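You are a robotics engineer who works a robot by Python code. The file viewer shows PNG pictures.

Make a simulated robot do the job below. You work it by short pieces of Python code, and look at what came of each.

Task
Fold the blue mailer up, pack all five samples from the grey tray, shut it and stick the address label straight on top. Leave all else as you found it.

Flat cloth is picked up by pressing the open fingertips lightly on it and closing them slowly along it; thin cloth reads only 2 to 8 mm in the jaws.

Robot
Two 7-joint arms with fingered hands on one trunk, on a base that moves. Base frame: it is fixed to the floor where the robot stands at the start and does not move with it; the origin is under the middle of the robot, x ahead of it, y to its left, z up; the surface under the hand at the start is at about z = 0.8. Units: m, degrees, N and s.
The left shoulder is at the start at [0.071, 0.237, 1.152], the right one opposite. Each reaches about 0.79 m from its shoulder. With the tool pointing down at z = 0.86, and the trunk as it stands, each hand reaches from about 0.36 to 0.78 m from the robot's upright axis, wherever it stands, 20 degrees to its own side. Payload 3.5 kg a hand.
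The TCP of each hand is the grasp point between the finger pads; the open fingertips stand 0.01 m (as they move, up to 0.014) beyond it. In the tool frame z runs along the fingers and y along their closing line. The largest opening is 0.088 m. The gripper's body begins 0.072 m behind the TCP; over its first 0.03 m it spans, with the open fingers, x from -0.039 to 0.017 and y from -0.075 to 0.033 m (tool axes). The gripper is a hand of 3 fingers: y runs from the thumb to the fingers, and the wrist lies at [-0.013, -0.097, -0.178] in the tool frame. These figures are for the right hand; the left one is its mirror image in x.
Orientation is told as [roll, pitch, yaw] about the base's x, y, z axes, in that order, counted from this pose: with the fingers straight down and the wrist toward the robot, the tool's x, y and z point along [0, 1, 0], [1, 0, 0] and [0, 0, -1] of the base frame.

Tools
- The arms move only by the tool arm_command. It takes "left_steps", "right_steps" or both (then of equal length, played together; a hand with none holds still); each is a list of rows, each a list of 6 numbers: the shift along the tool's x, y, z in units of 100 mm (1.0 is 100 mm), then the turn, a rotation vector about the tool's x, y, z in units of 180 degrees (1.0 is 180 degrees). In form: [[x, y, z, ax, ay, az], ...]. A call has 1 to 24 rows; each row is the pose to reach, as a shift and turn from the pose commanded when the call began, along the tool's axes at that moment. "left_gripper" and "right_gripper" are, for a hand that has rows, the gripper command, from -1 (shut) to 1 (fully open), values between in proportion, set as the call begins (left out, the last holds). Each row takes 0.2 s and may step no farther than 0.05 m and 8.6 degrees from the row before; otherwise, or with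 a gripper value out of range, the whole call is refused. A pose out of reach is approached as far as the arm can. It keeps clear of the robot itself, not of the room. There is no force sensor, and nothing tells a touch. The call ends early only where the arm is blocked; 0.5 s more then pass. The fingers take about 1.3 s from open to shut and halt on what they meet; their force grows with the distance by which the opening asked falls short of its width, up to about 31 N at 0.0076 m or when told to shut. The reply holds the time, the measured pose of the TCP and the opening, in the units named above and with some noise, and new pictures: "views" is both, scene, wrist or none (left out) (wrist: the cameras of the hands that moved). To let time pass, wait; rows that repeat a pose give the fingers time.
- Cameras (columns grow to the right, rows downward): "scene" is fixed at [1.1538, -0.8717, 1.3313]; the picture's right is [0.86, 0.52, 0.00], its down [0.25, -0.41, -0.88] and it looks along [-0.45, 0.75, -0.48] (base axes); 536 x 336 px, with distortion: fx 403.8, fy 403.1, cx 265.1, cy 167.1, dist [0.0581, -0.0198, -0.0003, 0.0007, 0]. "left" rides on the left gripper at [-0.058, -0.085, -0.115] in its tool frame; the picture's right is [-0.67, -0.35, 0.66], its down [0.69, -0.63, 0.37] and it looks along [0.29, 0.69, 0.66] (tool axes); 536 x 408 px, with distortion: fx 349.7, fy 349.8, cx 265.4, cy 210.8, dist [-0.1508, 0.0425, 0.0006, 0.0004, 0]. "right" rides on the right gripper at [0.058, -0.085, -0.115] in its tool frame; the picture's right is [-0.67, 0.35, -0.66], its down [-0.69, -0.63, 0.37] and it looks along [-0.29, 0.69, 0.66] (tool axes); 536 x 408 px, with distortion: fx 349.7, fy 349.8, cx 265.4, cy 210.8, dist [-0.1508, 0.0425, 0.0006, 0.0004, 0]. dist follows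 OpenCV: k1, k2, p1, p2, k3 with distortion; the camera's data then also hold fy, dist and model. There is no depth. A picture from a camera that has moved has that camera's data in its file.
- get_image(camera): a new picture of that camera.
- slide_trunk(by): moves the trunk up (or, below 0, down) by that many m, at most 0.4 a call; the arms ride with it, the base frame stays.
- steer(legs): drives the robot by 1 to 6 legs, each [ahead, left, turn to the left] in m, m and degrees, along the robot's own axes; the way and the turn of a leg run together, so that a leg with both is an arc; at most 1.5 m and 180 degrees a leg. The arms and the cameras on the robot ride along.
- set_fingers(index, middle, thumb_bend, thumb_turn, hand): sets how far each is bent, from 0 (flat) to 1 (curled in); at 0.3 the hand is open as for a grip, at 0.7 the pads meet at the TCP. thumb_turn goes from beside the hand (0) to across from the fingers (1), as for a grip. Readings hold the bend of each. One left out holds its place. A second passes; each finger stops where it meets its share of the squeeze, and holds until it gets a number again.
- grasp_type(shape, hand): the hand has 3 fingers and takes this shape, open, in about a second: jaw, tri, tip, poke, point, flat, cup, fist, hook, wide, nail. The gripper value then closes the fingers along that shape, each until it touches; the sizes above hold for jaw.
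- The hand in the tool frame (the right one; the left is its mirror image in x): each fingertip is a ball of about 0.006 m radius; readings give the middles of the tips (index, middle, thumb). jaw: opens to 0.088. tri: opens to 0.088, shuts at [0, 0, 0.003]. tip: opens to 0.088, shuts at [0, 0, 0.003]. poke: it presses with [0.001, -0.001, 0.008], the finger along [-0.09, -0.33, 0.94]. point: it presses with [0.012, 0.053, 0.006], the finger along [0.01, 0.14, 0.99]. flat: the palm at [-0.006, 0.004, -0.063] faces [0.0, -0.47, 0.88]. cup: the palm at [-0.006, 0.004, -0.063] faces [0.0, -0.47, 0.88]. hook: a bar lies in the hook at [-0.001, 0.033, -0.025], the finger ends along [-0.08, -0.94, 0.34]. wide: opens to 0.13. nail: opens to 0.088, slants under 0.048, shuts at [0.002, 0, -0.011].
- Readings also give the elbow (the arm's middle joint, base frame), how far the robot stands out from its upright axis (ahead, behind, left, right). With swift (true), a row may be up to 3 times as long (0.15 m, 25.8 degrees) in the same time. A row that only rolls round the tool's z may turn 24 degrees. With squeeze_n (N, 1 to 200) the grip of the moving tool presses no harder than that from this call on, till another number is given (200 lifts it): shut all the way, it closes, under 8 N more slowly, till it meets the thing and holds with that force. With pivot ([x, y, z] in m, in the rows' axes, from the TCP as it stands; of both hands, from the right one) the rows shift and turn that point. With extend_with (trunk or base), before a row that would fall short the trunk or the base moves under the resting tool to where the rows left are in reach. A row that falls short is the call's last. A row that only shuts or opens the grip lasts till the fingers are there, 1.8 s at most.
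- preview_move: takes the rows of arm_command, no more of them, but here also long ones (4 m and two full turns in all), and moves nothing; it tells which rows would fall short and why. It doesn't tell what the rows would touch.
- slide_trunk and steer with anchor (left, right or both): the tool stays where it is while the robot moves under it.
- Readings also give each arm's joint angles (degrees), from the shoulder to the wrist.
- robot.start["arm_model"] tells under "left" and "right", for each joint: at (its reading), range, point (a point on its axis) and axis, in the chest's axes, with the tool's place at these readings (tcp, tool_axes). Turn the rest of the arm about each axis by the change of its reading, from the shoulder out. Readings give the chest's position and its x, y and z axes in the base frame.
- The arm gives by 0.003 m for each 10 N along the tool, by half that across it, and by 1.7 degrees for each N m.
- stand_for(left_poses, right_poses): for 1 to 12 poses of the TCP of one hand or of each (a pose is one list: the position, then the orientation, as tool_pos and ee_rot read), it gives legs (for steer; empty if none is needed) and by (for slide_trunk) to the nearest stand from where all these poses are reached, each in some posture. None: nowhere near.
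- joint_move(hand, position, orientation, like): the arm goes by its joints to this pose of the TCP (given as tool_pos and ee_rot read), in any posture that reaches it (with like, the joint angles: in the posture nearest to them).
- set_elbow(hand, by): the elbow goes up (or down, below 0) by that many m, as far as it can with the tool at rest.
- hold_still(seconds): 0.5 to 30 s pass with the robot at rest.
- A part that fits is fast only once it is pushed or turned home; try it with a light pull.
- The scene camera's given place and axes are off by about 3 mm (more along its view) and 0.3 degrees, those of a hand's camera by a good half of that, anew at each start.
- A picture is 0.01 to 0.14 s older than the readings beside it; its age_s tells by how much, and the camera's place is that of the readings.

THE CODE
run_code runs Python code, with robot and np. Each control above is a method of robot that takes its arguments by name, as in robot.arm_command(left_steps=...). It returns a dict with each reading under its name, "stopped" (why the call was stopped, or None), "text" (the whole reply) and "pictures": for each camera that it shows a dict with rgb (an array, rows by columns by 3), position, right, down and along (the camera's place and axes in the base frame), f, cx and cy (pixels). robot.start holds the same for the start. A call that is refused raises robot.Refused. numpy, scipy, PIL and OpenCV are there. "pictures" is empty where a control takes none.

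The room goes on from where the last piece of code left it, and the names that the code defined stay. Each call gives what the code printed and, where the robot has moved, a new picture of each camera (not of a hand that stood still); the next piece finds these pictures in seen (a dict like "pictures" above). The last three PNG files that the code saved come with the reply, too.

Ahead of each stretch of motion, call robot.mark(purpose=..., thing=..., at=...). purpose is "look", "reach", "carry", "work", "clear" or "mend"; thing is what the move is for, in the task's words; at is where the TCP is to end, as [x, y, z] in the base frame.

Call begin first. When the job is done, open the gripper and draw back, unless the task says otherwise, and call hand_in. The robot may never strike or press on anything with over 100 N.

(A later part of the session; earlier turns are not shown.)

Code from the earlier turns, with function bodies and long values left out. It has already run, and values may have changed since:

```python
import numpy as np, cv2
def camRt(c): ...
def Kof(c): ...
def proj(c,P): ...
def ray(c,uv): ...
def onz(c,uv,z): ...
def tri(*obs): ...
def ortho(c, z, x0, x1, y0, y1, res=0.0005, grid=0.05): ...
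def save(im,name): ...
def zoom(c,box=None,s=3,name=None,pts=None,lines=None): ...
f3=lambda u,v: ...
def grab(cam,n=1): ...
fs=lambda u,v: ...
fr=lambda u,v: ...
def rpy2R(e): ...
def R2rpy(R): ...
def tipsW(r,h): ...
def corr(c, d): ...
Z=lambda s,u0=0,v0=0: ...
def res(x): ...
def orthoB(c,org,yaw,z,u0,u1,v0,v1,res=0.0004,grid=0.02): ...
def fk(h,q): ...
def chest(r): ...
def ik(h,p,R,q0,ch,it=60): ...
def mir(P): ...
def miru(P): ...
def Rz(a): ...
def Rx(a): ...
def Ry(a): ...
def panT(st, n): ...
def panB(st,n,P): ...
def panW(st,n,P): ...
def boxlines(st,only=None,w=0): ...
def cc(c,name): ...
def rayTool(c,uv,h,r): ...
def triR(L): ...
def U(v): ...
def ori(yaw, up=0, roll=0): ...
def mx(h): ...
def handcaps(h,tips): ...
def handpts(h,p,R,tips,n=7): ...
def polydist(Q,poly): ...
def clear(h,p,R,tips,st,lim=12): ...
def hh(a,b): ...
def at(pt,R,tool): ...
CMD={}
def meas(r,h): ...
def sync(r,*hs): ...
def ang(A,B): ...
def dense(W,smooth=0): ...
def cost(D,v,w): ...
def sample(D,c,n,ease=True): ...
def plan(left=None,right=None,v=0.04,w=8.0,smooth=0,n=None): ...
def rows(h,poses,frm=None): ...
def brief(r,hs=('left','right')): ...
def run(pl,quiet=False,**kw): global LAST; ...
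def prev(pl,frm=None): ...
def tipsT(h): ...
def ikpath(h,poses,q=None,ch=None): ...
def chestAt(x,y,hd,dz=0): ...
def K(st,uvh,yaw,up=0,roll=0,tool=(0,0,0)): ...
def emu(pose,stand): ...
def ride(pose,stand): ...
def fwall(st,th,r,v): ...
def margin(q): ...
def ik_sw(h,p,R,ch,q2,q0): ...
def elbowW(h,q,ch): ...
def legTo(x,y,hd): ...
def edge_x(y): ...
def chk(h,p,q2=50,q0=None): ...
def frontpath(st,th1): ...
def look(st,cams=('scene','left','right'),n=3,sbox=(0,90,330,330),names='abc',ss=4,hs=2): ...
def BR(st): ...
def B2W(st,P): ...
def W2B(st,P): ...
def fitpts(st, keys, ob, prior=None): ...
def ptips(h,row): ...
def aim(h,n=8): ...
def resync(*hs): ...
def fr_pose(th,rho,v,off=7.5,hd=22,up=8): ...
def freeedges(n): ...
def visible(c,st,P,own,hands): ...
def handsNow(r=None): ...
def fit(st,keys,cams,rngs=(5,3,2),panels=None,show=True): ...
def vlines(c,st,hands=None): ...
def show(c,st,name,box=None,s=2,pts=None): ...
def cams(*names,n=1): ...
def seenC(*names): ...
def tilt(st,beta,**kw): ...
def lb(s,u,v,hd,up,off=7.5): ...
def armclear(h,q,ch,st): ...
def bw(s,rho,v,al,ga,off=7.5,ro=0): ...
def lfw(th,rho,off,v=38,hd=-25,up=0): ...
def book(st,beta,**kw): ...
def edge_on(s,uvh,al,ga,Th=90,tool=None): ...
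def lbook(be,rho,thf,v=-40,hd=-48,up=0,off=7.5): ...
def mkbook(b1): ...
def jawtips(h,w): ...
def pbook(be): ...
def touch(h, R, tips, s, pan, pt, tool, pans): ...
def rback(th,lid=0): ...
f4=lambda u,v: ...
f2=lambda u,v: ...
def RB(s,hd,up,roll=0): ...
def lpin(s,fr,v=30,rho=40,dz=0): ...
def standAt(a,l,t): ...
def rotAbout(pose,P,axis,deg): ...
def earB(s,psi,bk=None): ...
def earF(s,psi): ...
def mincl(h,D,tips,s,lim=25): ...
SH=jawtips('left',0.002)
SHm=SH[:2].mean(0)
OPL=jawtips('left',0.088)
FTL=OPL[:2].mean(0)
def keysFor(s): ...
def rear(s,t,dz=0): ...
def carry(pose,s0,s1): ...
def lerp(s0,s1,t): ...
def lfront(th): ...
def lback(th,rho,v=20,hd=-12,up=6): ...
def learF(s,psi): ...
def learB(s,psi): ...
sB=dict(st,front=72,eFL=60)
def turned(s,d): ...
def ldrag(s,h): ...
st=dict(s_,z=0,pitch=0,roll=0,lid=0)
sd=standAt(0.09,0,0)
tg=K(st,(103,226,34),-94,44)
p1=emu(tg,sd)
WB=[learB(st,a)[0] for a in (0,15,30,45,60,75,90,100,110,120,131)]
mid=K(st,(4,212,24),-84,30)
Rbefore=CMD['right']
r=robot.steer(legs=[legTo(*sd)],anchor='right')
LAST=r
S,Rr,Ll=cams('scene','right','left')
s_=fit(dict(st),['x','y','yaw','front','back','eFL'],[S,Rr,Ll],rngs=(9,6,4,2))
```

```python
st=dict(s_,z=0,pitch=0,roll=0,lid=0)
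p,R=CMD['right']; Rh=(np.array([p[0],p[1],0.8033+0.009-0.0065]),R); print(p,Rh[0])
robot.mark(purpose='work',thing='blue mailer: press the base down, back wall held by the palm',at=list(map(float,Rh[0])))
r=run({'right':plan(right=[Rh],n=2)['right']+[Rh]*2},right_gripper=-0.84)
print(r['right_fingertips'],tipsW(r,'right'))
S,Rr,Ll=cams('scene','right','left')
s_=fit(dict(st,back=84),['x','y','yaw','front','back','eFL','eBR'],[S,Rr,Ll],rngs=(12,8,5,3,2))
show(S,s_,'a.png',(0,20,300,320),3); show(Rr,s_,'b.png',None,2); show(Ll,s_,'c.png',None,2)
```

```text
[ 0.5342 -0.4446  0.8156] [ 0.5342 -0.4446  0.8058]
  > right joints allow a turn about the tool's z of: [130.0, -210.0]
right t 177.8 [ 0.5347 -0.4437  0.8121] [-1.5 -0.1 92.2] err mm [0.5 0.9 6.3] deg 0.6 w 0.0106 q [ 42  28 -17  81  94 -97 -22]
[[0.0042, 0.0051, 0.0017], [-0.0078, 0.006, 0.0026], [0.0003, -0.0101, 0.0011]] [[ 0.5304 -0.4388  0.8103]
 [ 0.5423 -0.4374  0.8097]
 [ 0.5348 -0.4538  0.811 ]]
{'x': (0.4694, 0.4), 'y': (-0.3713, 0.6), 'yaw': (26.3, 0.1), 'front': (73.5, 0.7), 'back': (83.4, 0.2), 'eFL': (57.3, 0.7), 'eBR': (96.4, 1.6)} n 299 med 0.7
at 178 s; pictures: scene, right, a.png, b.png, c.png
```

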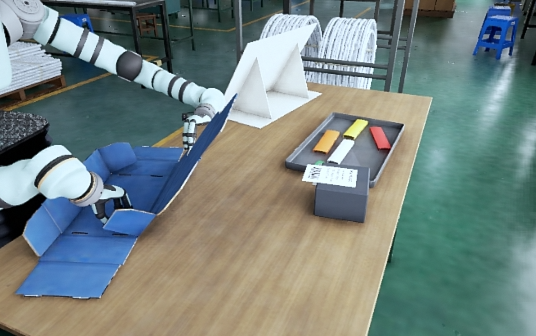

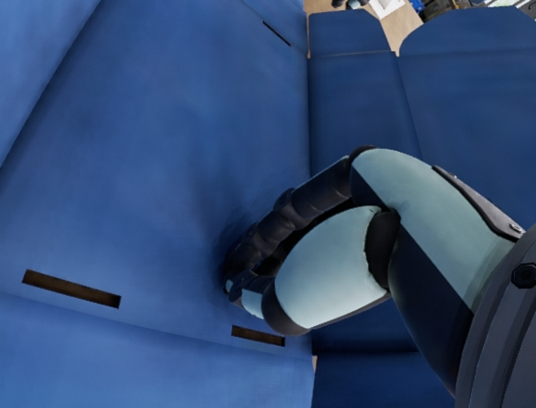

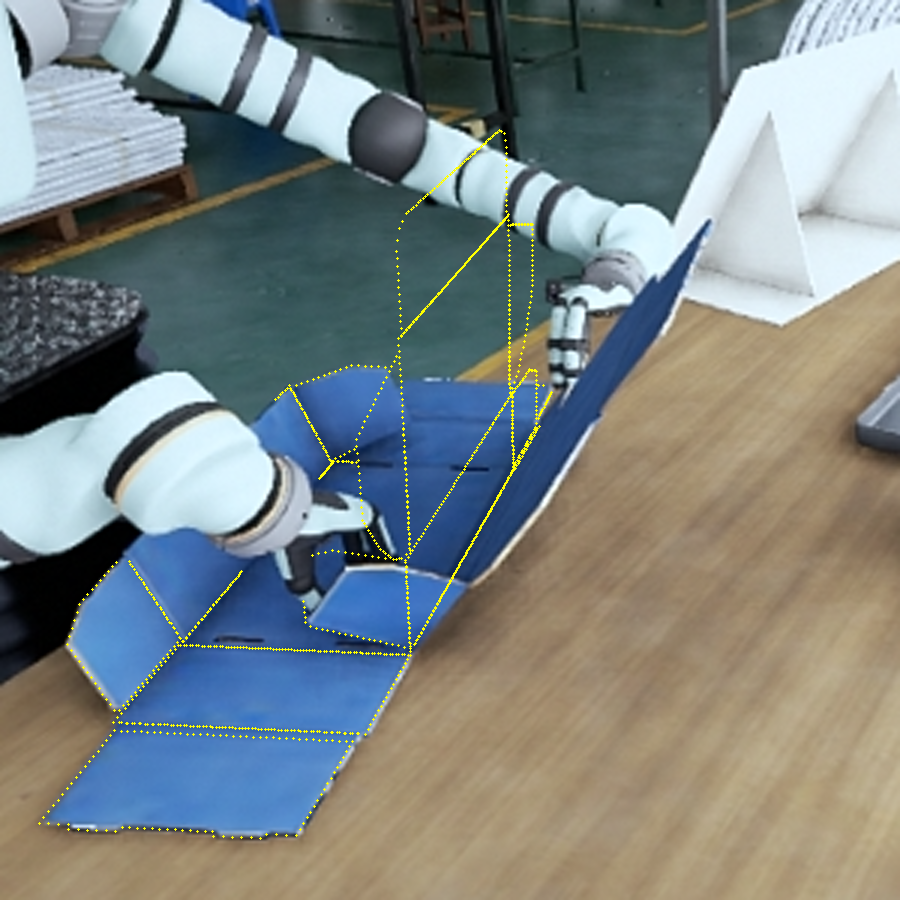

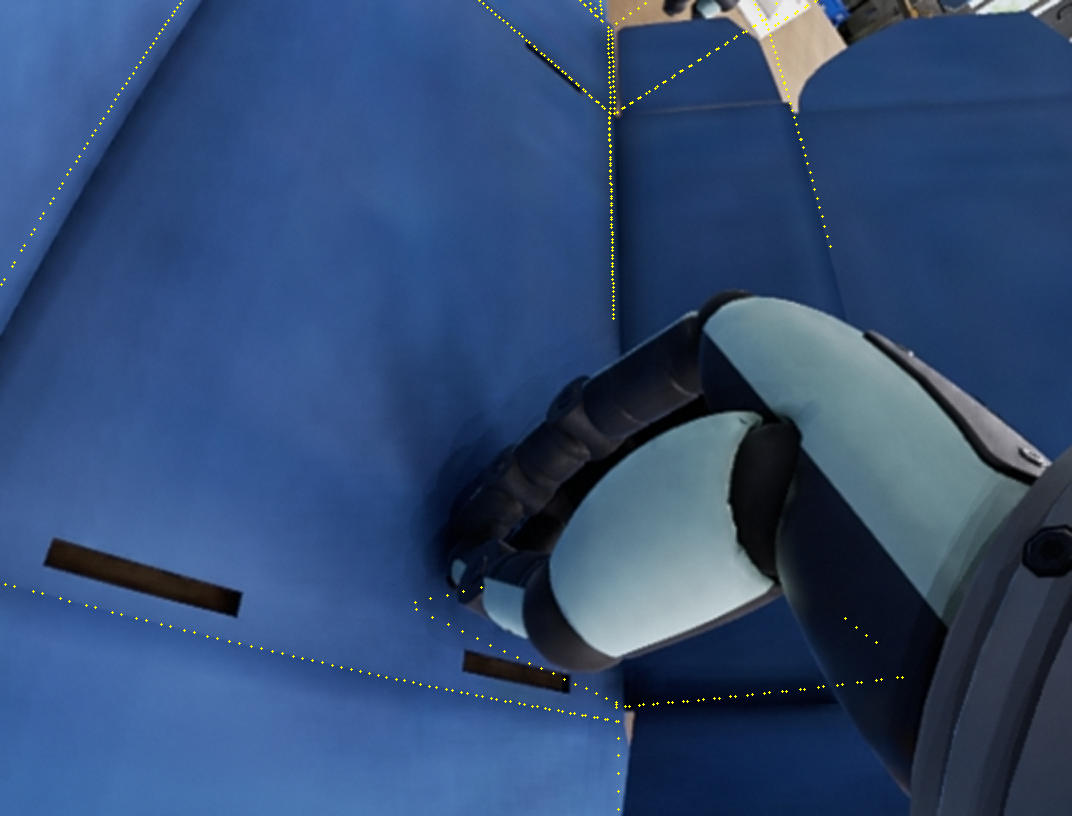

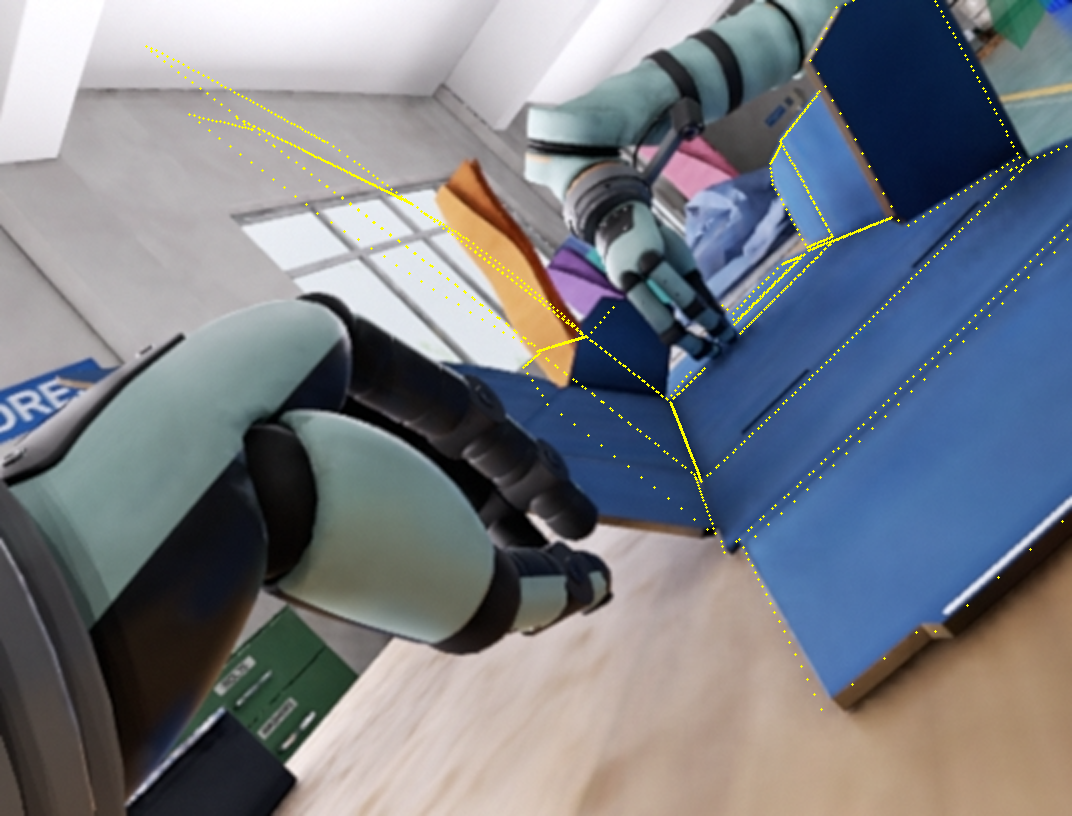

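```python
s_=fit(dict(st,back=50,eBR=63),['x','y','yaw','front','back','eFL','eBR'],[S,Rr,Ll],rngs=(12,8,5,3,2))
st=dict(s_,z=0,pitch=0,roll=0,lid=0); show(S,s_,'a.png',(0,20,300,320),3)
def learB(s,psi):
    I=lambda ys:float(np.interp(psi,(0,30,60,90,110,132),ys)); b0=s['back']
    s=dict(s,eBL=psi,back=b0+I((3,10,9,4,1,-1)))
    R=RB(s,I((-94,-90,-86,-80,-76,-70)),I((48,46,44,42,42,42)),I((-22,-18,-14,-10,-8,-8)))
    p,w=touch('left',R,SH,s,'eBL',(79+I((38,34,30,27,24,20)),122+I((55,56,57,57,57,57))),SHm,('eBL',))
    return p,s,w
for a in (0,15,30,60,90,110,126):
    (p,R),s,w=learB(st,a); Rp,t=panT(s,'eBL'); print('B',a,W2B(s,p).round(),[((W2B(s,p+R@t_)-t)@Rp-[79,122,0]).round().tolist() for t_ in SH],clear('left',p,R,SH,s,14))
WB=[learB(st,a)[0] for a in (0,15,30,45,60,75,90,100,110,120,126)]
A=[K(st,(136,222,26),-92,47,-16),K(st,(136,186,22),-93,48,-20)]
D=dense([CMD['left']]+A,6); print(mincl('left',D,SH,st))
print(prev(plan(left=A+WB,v=0.015)))
print([ (p+R@[.0127,-.097,-.178]).round(3) for p,R in A])
```

```text
{'x': (0.4686, 0.4), 'y': (-0.3709, 0.5), 'yaw': (26.3, 0.1), 'front': (74.0, 0.6), 'back': (52.5, 0.1), 'eFL': (57.8, 0.6), 'eBR': (66.4, 1.5)} n 386 med 0.5
B 0 [117. 184.  16.] [[36.0, 55.0, -17.0], [40.0, 55.0, -30.0], [27.0, 65.0, -25.0]] {'eBL': (0.1, 'i2'), 'table': (-2.0, 'wrist')}
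B 15 [100. 188.  26.] [[35.0, 57.0, -14.0], [37.0, 54.0, -27.0], [25.0, 65.0, -24.0]] {'eBL': (0.0, 'i2'), 'table': (12.2, 'wrist')}
B 30 [ 81. 186.  34.] [[33.0, 59.0, -12.0], [35.0, 53.0, -24.0], [23.0, 65.0, -23.0]] {'eBL': (-0.0, 'i2')}
B 60 [ 54. 171.  44.] [[28.0, 63.0, -12.0], [32.0, 51.0, -19.0], [19.0, 62.0, -24.0]] {'eBL': (0.0, 'i2')}
B 90 [ 43. 140.  52.] [[24.0, 63.0, -10.0], [30.0, 51.0, -12.0], [16.0, 56.0, -22.0]] {'eBL': (0.0, 'i2')}
B 110 [ 44. 118.  51.] [[21.0, 63.0, -10.0], [27.0, 51.0, -10.0], [13.0, 53.0, -19.0]] {'eBL': (-0.0, 'm2')}
B 126 [ 47. 102.  46.] [[18.0, 63.0, -11.0], [24.0, 51.0, -7.0], [9.0, 51.0, -16.0]] {'eBL': (-0.0, 'm3')}
{'eBL': (10.7, 'i2', 51), 'table': (5.3, 'wrist', 51)}
left hand would fall short: row 3, 4, 5, 6 (row 3: the arm is stretched; short by 0.01 m and 4.0 degrees; another posture of the arm reaches the last pose; with extend_with the robot looks for a place from which the rows are in reach)
left fingertips at the last pose, as now bent (base frame): [[0.468, -0.268, 0.851], [0.479, -0.257, 0.849], [0.464, -0.257, 0.841]]
[array([0.435, 0.078, 0.873]), array([0.456, 0.048, 0.864])]
at 178 s; pictures: scene, a.png
```

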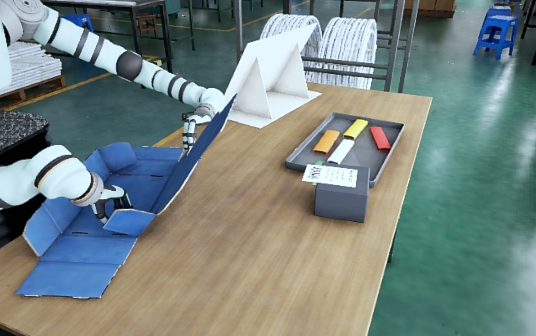

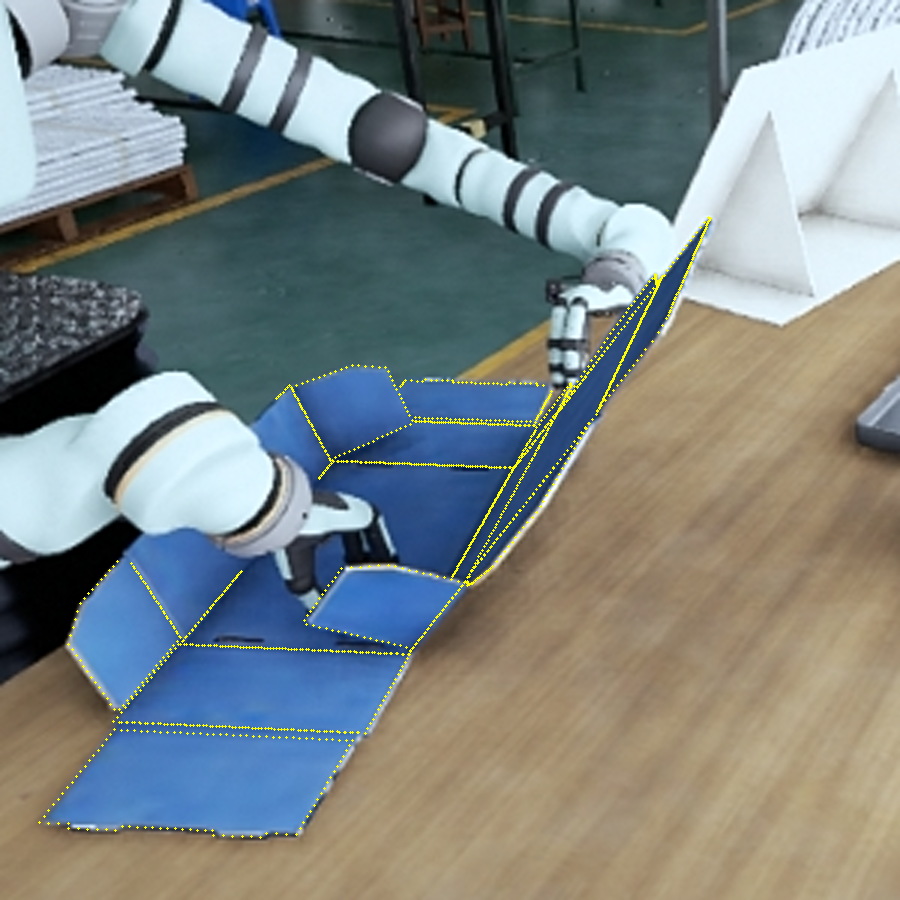

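```python
def learB(s,psi):
    I=lambda ys:float(np.interp(psi,(0,30,60,90,110,132),ys)); b0=s['back']
    s=dict(s,eBL=psi,back=b0+I((4,12,10,4,1,-1)))
    R=RB(s,I((-86,-84,-82,-78,-75,-70)),I((37,38,40,42,42,42)),I((-20,-16,-12,-10,-8,-8)))
    p,w=touch('left',R,SH,s,'eBL',(79+I((38,34,30,27,24,20)),122+I((56,56,57,57,57,57))),SHm,('eBL',))
    return p,s,w
for a in (0,15,30,60,90,110,126):
    (p,R),s,w=learB(st,a); Rp,t=panT(s,'eBL'); print('B',a,W2B(s,p).round(),[((W2B(s,p+R@t_)-t)@Rp-[79,122,0]).round().tolist() for t_ in SH],clear('left',p,R,SH,s,20))
WB=[learB(st,a)[0] for a in (0,15,30,45,60,75,90,100,110,120,126)]
A=[K(st,(136,222,24),-86,38,-14),K(st,(138,186,19),-86,37,-20)]
D=dense([CMD['left']]+A,6); print(mincl('left',D,SH,st))
print(prev(plan(left=A+WB,v=0.015)))
print([ (p+R@[.0127,-.097,-.178]).round(3) for p,R in A])
```

```text
B 0 [118. 185.  17.] [[36.0, 56.0, -19.0], [40.0, 56.0, -32.0], [28.0, 68.0, -25.0]] {'eBL': (0.1, 'i1'), 'table': (4.4, 't2')}
B 15 [101. 189.  26.] [[35.0, 57.0, -17.0], [37.0, 55.0, -30.0], [26.0, 67.0, -25.0]] {'eBL': (0.1, 'i2'), 'outL': (18.5, 't2'), 'table': (14.0, 't2')}
B 30 [ 81. 188.  34.] [[33.0, 59.0, -14.0], [35.0, 53.0, -26.0], [24.0, 67.0, -24.0]] {'eBL': (0.0, 'i2'), 'outL': (18.6, 't2')}
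B 60 [ 53. 172.  44.] [[28.0, 62.0, -12.0], [32.0, 52.0, -21.0], [19.0, 63.0, -26.0]] {'eBL': (-0.0, 'i2')}
B 90 [ 43. 140.  52.] [[24.0, 63.0, -10.0], [30.0, 51.0, -13.0], [16.0, 57.0, -22.0]] {'eBL': (0.0, 'i2')}
B 110 [ 43. 118.  51.] [[21.0, 63.0, -10.0], [27.0, 51.0, -10.0], [13.0, 53.0, -19.0]] {'eBL': (0.0, 'm2')}
B 126 [ 47. 102.  46.] [[18.0, 63.0, -11.0], [24.0, 51.0, -7.0], [9.0, 51.0, -16.0]] {'eBL': (-0.0, 'm3')}
{'eBL': (10.6, 'm2', 4), 'table': (6.9, 't2', 53)}
every row is in reach
left fingertips at the last pose, as now bent (base frame): [[0.468, -0.268, 0.851], [0.479, -0.257, 0.849], [0.464, -0.257, 0.841]]
[array([0.425, 0.065, 0.901]), array([0.452, 0.037, 0.895])]
at 178 s; pictures: scene
```

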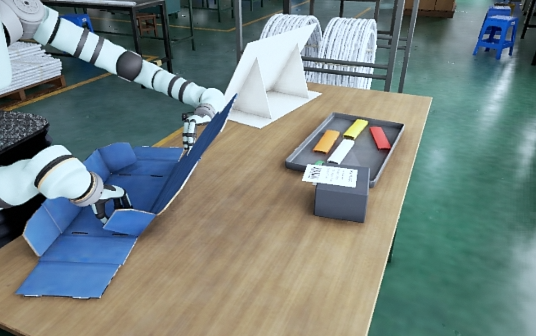

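```python
WB[0]=(WB[0][0]+[0,0,0.003],WB[0][1]); A[1]=(A[1][0]+[0,0,0.002],A[1][1])
robot.mark(purpose='work',thing='blue mailer: fold the back left ear in',at=list(map(float,WB[-1][0])))
r=run(plan(left=A+WB,v=0.017,smooth=3))
S,Rr,Ll=cams('scene','right','left')
s_=fit(dict(st,eBL=124),['x','y','yaw','front','back','eFL','eBL'],[S,Rr,Ll],rngs=(9,6,4,2))
show(S,s_,'a.png',(0,20,300,320),3); show(Rr,s_,'b.png',None,2)
```

```text
> left joints allow a turn about the tool's z of: [250.0, 0.0]
left t 181.9 [ 0.4669 -0.257   0.8468] [-11.5 -41.6 -37. ] err mm [ 1.5  1.7 -1.2] deg 0.7 w 0.0 q [ 37  41 -43  92 -70  23 114]
{'x': (0.4694, 0.4), 'y': (-0.3704, 0.6), 'yaw': (26.3, 0.1), 'front': (72.8, 0.7), 'back': (53.6, 0.1), 'eFL': (60.6, 0.9), 'eBL': (127.2, 0.6)} n 333 med 0.52
at 182 s; pictures: scene, right, left, a.png, b.png
```

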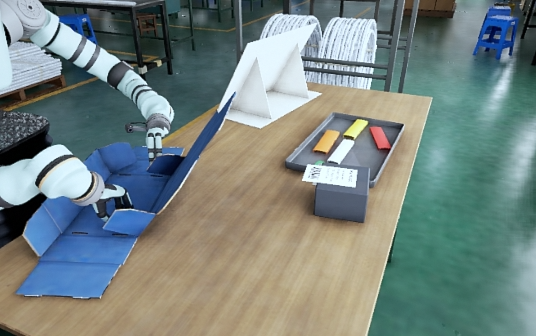

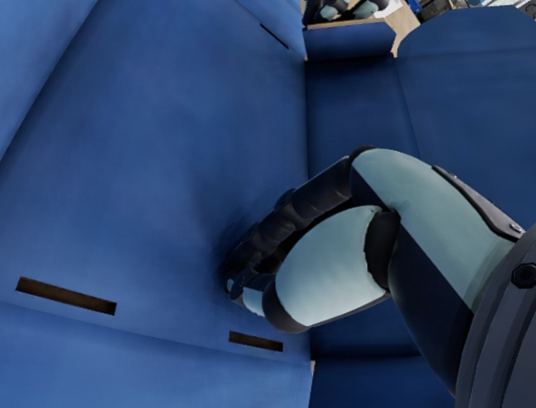

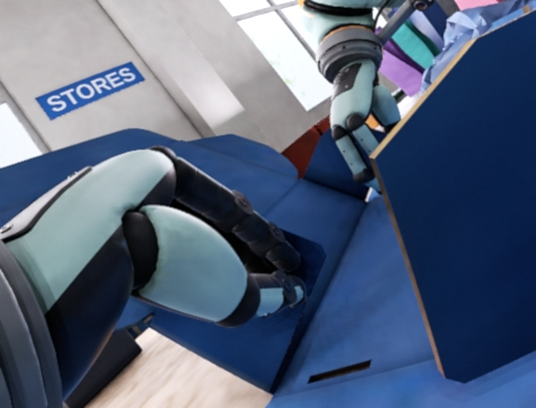

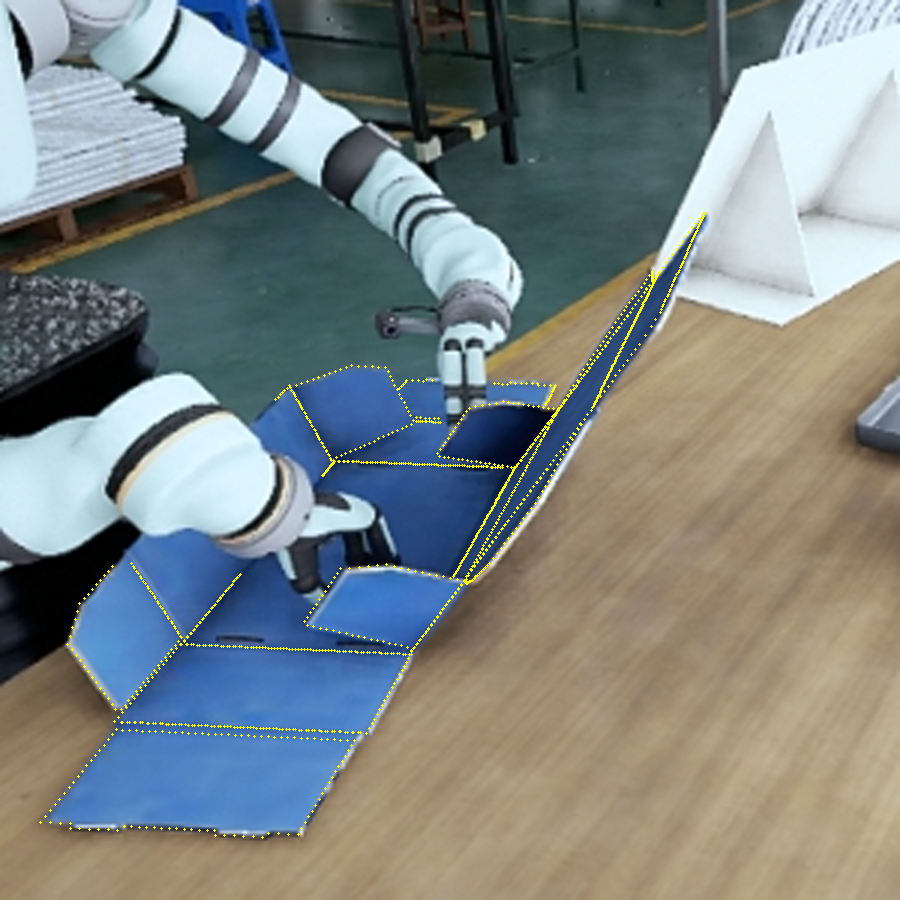

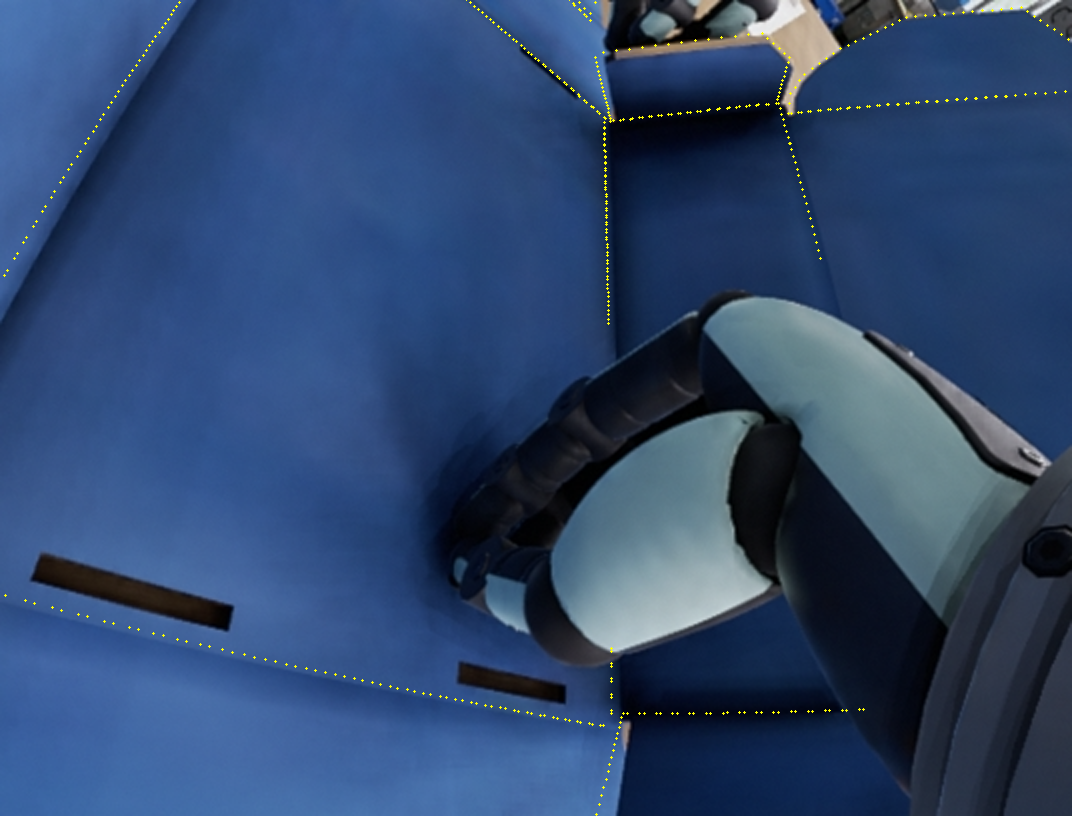

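```python
st=dict(s_,z=0,pitch=0,roll=0,lid=0,eBL=63,back=53)
def lside(s,ph):
    I=lambda ys:float(np.interp(ph,(0,30,60,90),ys))
    s=dict(s,outL=ph,eFL=float(np.interp(ph,(30,60,90),(60,76,90))),eBL=float(np.interp(ph,(50,90),(63,90))))
    R=RB(s,I((-86,-88,-90,-90)),I((56,50,38,24)))
    p,w=touch('left',R,OPL,s,'inL',(I((-48,-44,-36,-28)),I((264,264,264,264))),FTL,('inL','strL','outL'))
    return p,s,w
for a in (0,10,20,30,45,60,75,90):
    (p,R),s,w=lside(st,a); Rp,t=panT(s,'inL'); print(a,W2B(s,p+R@FTL).round(),[((W2B(s,p+R@t_)-t)@Rp).round().tolist() for t_ in OPL],clear('left',p,R,OPL,s,25))
WS=[lside(st,a)[0] for a in (0,10,20,30,40,50,60,70,80,88)]
A=[K(st,(22,170,52),-76,42,-6),K(st,(-20,262,48),-82,46),K(st,(-50,318,25),-85,52)]
B=[K(st,(-50,312,-32),-86,56,0,FTL),K(st,(-49,268,-40),-86,56,0,FTL)]
D=dense([CMD['left']]+A,8); print(mincl('left',D[35:],SH,st))
D=dense([A[-1]]+B+WS[:1],8); print(mincl('left',D[:-8],OPL,st),mincl('left',D[:len(D)//2],SH,st))
print(prev(plan(left=A+B+WS,v=0.03)))
print([(p+R@[.0127,-.097,-.178]).round(3) for p,R in A+B])
```

```text
0 [-48. 264. -31.] [[-55.0, 264.0, -31.0], [-41.0, 264.0, -31.0], [-54.0, 320.0, -115.0]] {'inL': (0.1, 'm2'), 'table': (21.3, 'm3')}
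10 [-47. 266.  -2.] [[-54.0, 264.0, -26.0], [-40.0, 264.0, -26.0], [-52.0, 308.0, -117.0]] {'inL': (0.1, 'm2'), 'table': (20.9, 'm3')}
20 [-45. 263.  27.] [[-52.0, 264.0, -22.0], [-38.0, 264.0, -22.0], [-50.0, 295.0, -118.0]] {'inL': (0.1, 'm2')}
30 [-44. 255.  53.] [[-51.0, 264.0, -18.0], [-37.0, 264.0, -18.0], [-48.0, 281.0, -118.0]] {'inL': (0.0, 'm2')}
45 [-40. 234.  87.] [[-47.0, 264.0, -15.0], [-33.0, 264.0, -15.0], [-43.0, 266.0, -116.0]] {'inL': (0.0, 'm2')}
60 [-36. 206. 114.] [[-43.0, 264.0, -13.0], [-29.0, 264.0, -13.0], [-38.0, 250.0, -113.0]] {'inL': (-0.0, 'm2')}
75 [-32. 172. 131.] [[-39.0, 264.0, -11.0], [-25.0, 264.0, -11.0], [-34.0, 236.0, -108.0]] {'inL': (0.0, 'm2')}
90 [-28. 134. 138.] [[-35.0, 264.0, -8.0], [-21.0, 264.0, -8.0], [-30.0, 223.0, -101.0]] {'inL': (0.0, 'm2')}
{'eBL': (0.4, 'm3', 0), 'inL': (20.4, 't2', 70)}
{'inL': (8.4, 'i3', 29)} {'inL': (23.9, 'i3', 10)}
every row is in reach
left fingertips at the last pose, as now bent (base frame): [[0.361, -0.228, 0.921], [0.374, -0.221, 0.921], [0.359, -0.213, 0.916]]
[array([ 0.305, -0.05 ,  0.919]), array([0.236, 0.024, 0.904]), array([0.19, 0.07, 0.86]), array([0.178, 0.093, 0.749]), array([0.199, 0.054, 0.741])]
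at 182 s; pictures: scene
```

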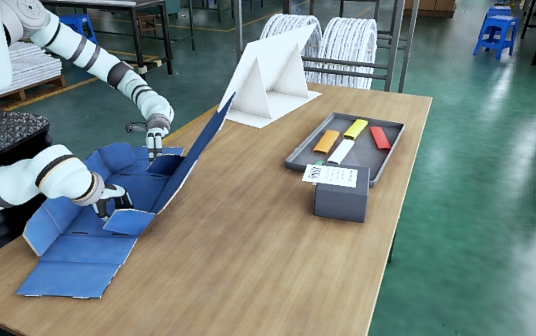

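```python
robot.mark(purpose='reach',thing='blue mailer: under the left side flap',at=list(map(float,B[-1][0])))
pl=plan(left=A+B,v=0.036,smooth=8)['left']; vs=[W2B(st,p)[1] for p,R in pl]; k=next(i for i,v in enumerate(vs) if v>285)+1; print(len(pl),k,np.round(vs))
r=run({'left':pl[:k]},quiet=True); r=run({'left':pl[k:]},left_gripper=1)
S,Rr,Ll=cams('scene','right','left')
s_=fit(dict(st),['x','y','yaw','front','back','eFL','eBL'],[S,Rr,Ll],rngs=(6,4,2))
show(S,s_,'a.png',(0,20,300,320),3); show(Ll,s_,'b.png',None,2); print(clear('left',*meas(r,'left'),tipsT('left'),s_,30))
```

```text
12 7 [121. 153. 185. 215. 246. 276. 304. 323. 331. 339. 313. 298.]
  > left joints allow a turn about the tool's z of: [220.0, -240.0]
left t 186.0 [ 0.2893 -0.1297  0.7214] [ -0.7 -55.7 -58.8] err mm [-0.3 -3.1 -0.6] deg 0.6 w 0.0822 q [ 13  40 -26  66 -57  87  32]
{'x': (0.4686, 0.4), 'y': (-0.3699, 0.5), 'yaw': (26.4, 0.1), 'front': (72.0, 0.4), 'back': (52.9, 0.1), 'eFL': (64.4, 1.8), 'eBL': (64.9, 1.9)} n 317 med 0.33
{'inL': (8.4, 'm1'), 'table': (23.2, 'm3')}
at 187 s; pictures: scene, left, a.png, b.png
```

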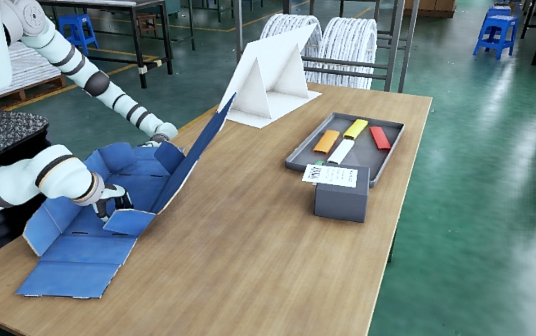

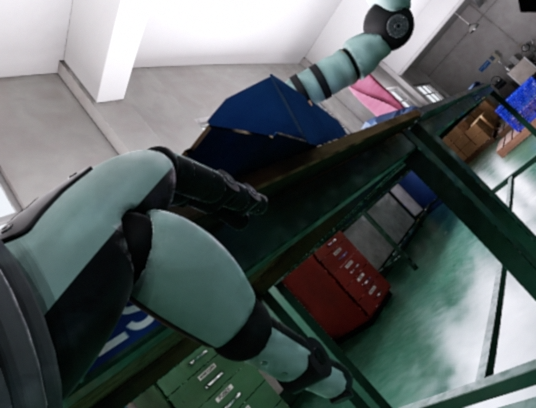

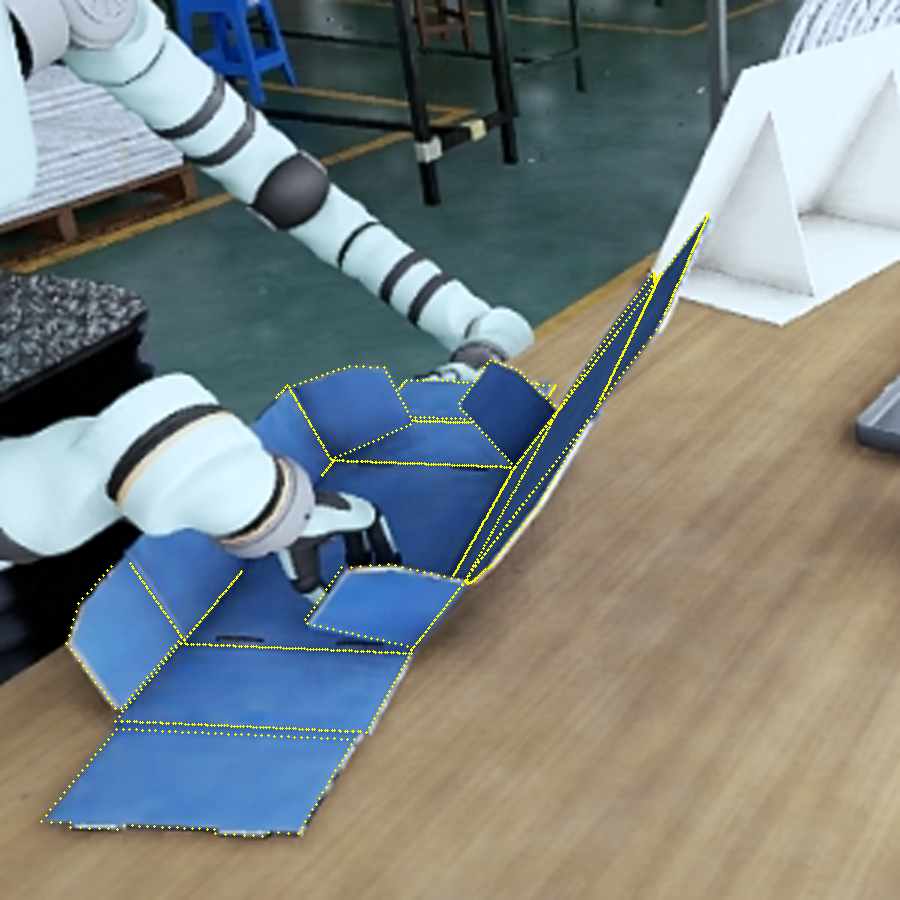

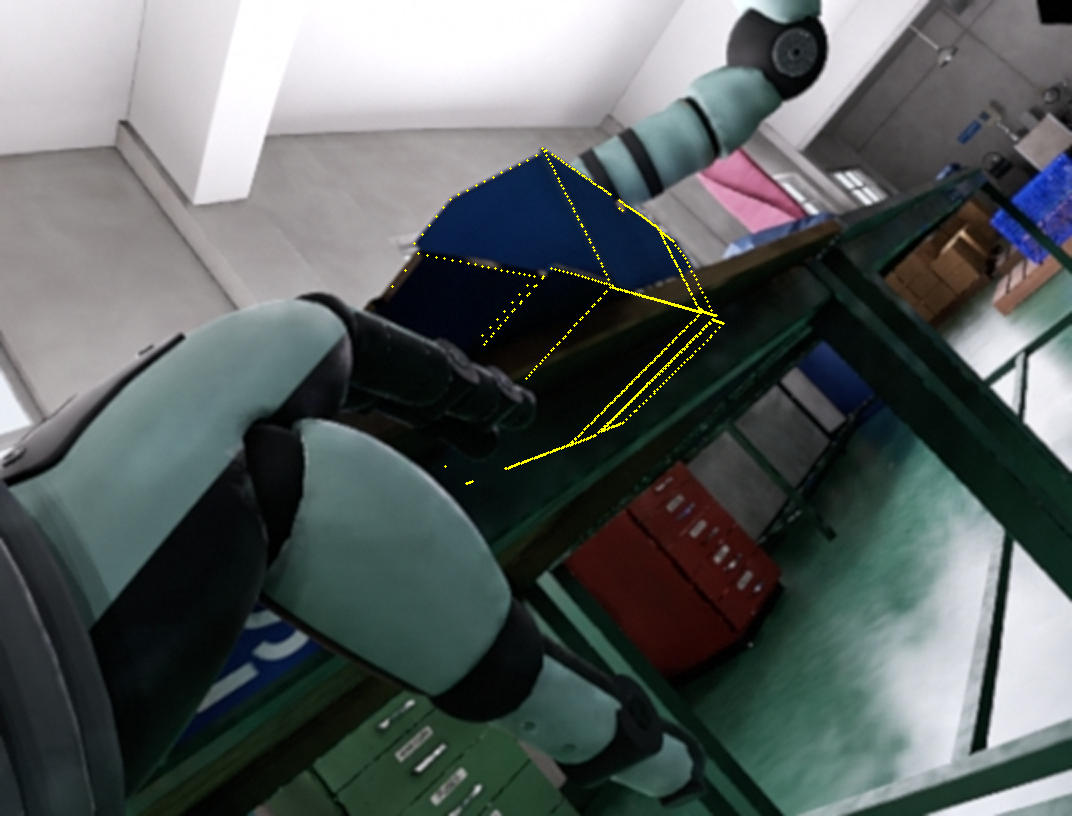

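```python
st=dict(s_,z=0,pitch=0,roll=0,lid=0)
WS=[lside(st,a)[0] for a in (0,10,20,30,40,50)]
robot.mark(purpose='work',thing='blue mailer: raise the left side wall',at=list(map(float,WS[-1][0])))
r=run(plan(left=WS,v=0.022,smooth=3))
S,Rr,Ll=cams('scene','right','left')
s_=fit(dict(st,outL=48,eFL=70,front=68),['x','y','yaw','roll','z','front','back','eFL','eBL','outL','strL'],[S,Rr,Ll],rngs=(9,6,4,2))
show(S,s_,'a.png',(0,20,300,320),3); show(Rr,s_,'b.png',None,2); show(Ll,s_,'c.png',None,2)
```

```text
> left joints allow a turn about the tool's z of: [230.0, -50.0]
left t 190.1 [ 0.3138 -0.1552  0.8676] [ -0.8 -42.2 -61.9] err mm [-0.4 -4.   0.1] deg 0.8 w 0.0815 q [ 14  58 -22 104 -60  59  77]
{'x': (0.4704, 0.5), 'y': (-0.3713, 0.6), 'yaw': (26.7, 0.1), 'roll': (-0.2, 0.1), 'z': (0.0012, 0.4), 'front': (64.2, 0.6), 'back': (53.0, 0.1), 'eFL': (70.0, 4.6), 'eBL': (72.1, 2.9), 'outL': (50.1, 4.3), 'strL': (-1.4, 8.7)} n 339 med 0.45
at 191 s; pictures: scene, left, a.png, b.png, c.png
```

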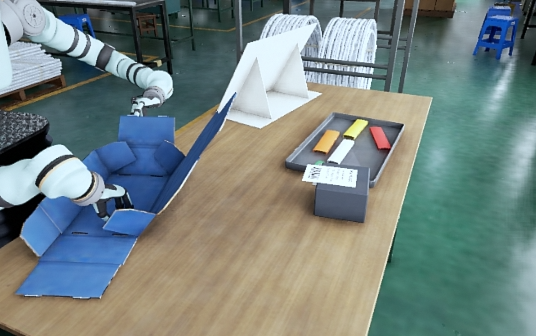

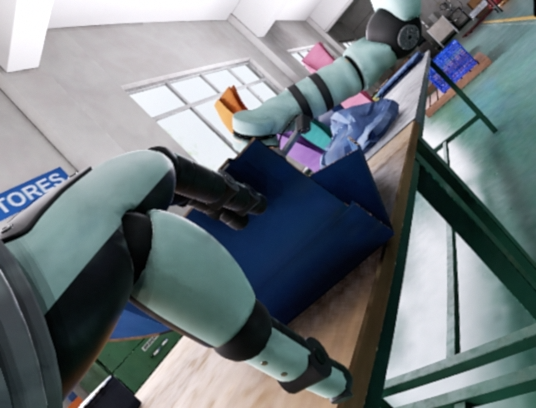

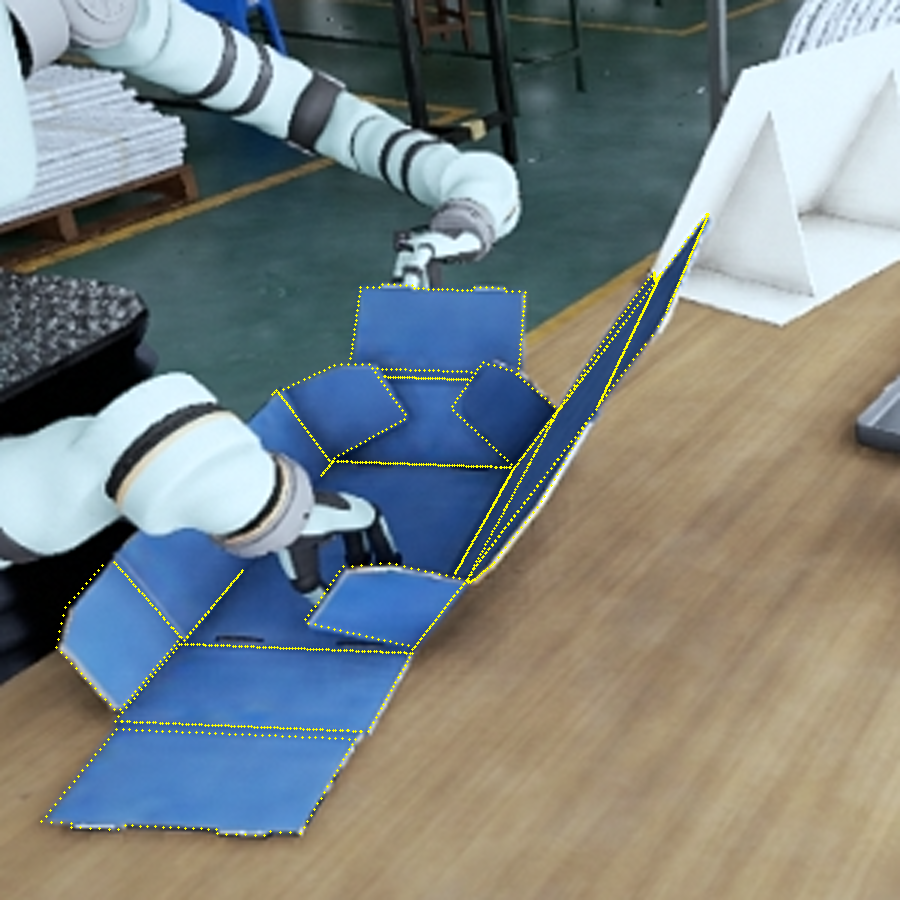

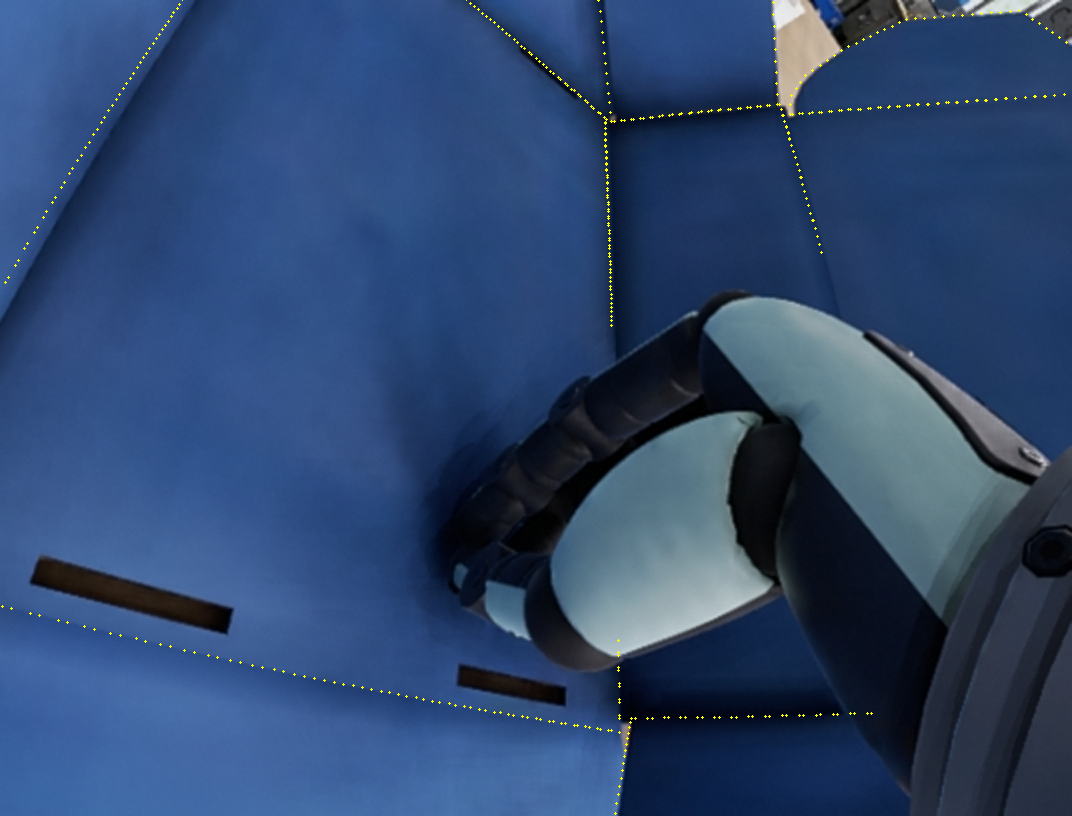

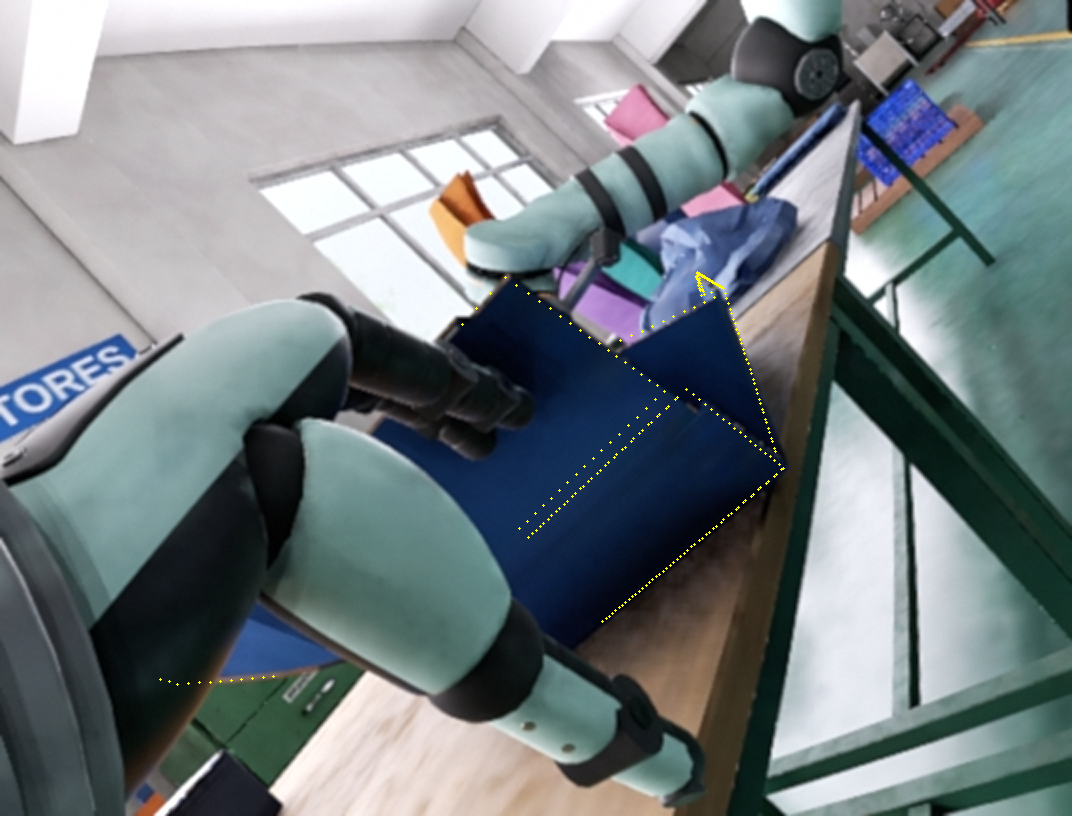

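```python
st=dict(s_,z=0,pitch=0,roll=0,lid=0,strL=0)
WS=[lside(st,a)[0] for a in (60,70,80,89)]
r=run(plan(left=WS,v=0.02,smooth=3))
S,Rr,Ll=cams('scene','right','left')
s_=fit(dict(st,outL=88,eFL=88,eBL=88,front=68),['x','y','yaw','front','back','eFL','eBL','outL'],[S,Rr,Ll],rngs=(9,6,4,2))
show(S,s_,'a.png',(0,60,260,320),4); show(Ll,s_,'c.png',None,2)
```

```text
> left joints allow a turn about the tool's z of: [260.0, -10.0]
left t 195.3 [ 0.3613 -0.222   0.9233] [ -0.5 -24.5 -62.6] err mm [ 0.1 -0.8  1.1] deg 0.7 w 0.0817 q [ 43  64 -41 115 -85  47 125]
{'x': (0.4685, 0.3), 'y': (-0.3705, 0.5), 'yaw': (26.5, 0.1), 'front': (64.5, 0.3), 'back': (49.2, 0.1), 'eFL': (85.7, 2.3), 'eBL': (82.8, 2.1), 'outL': (89.3, 0.9)} n 363 med 0.36
at 197 s; pictures: scene, left, a.png, c.png
```

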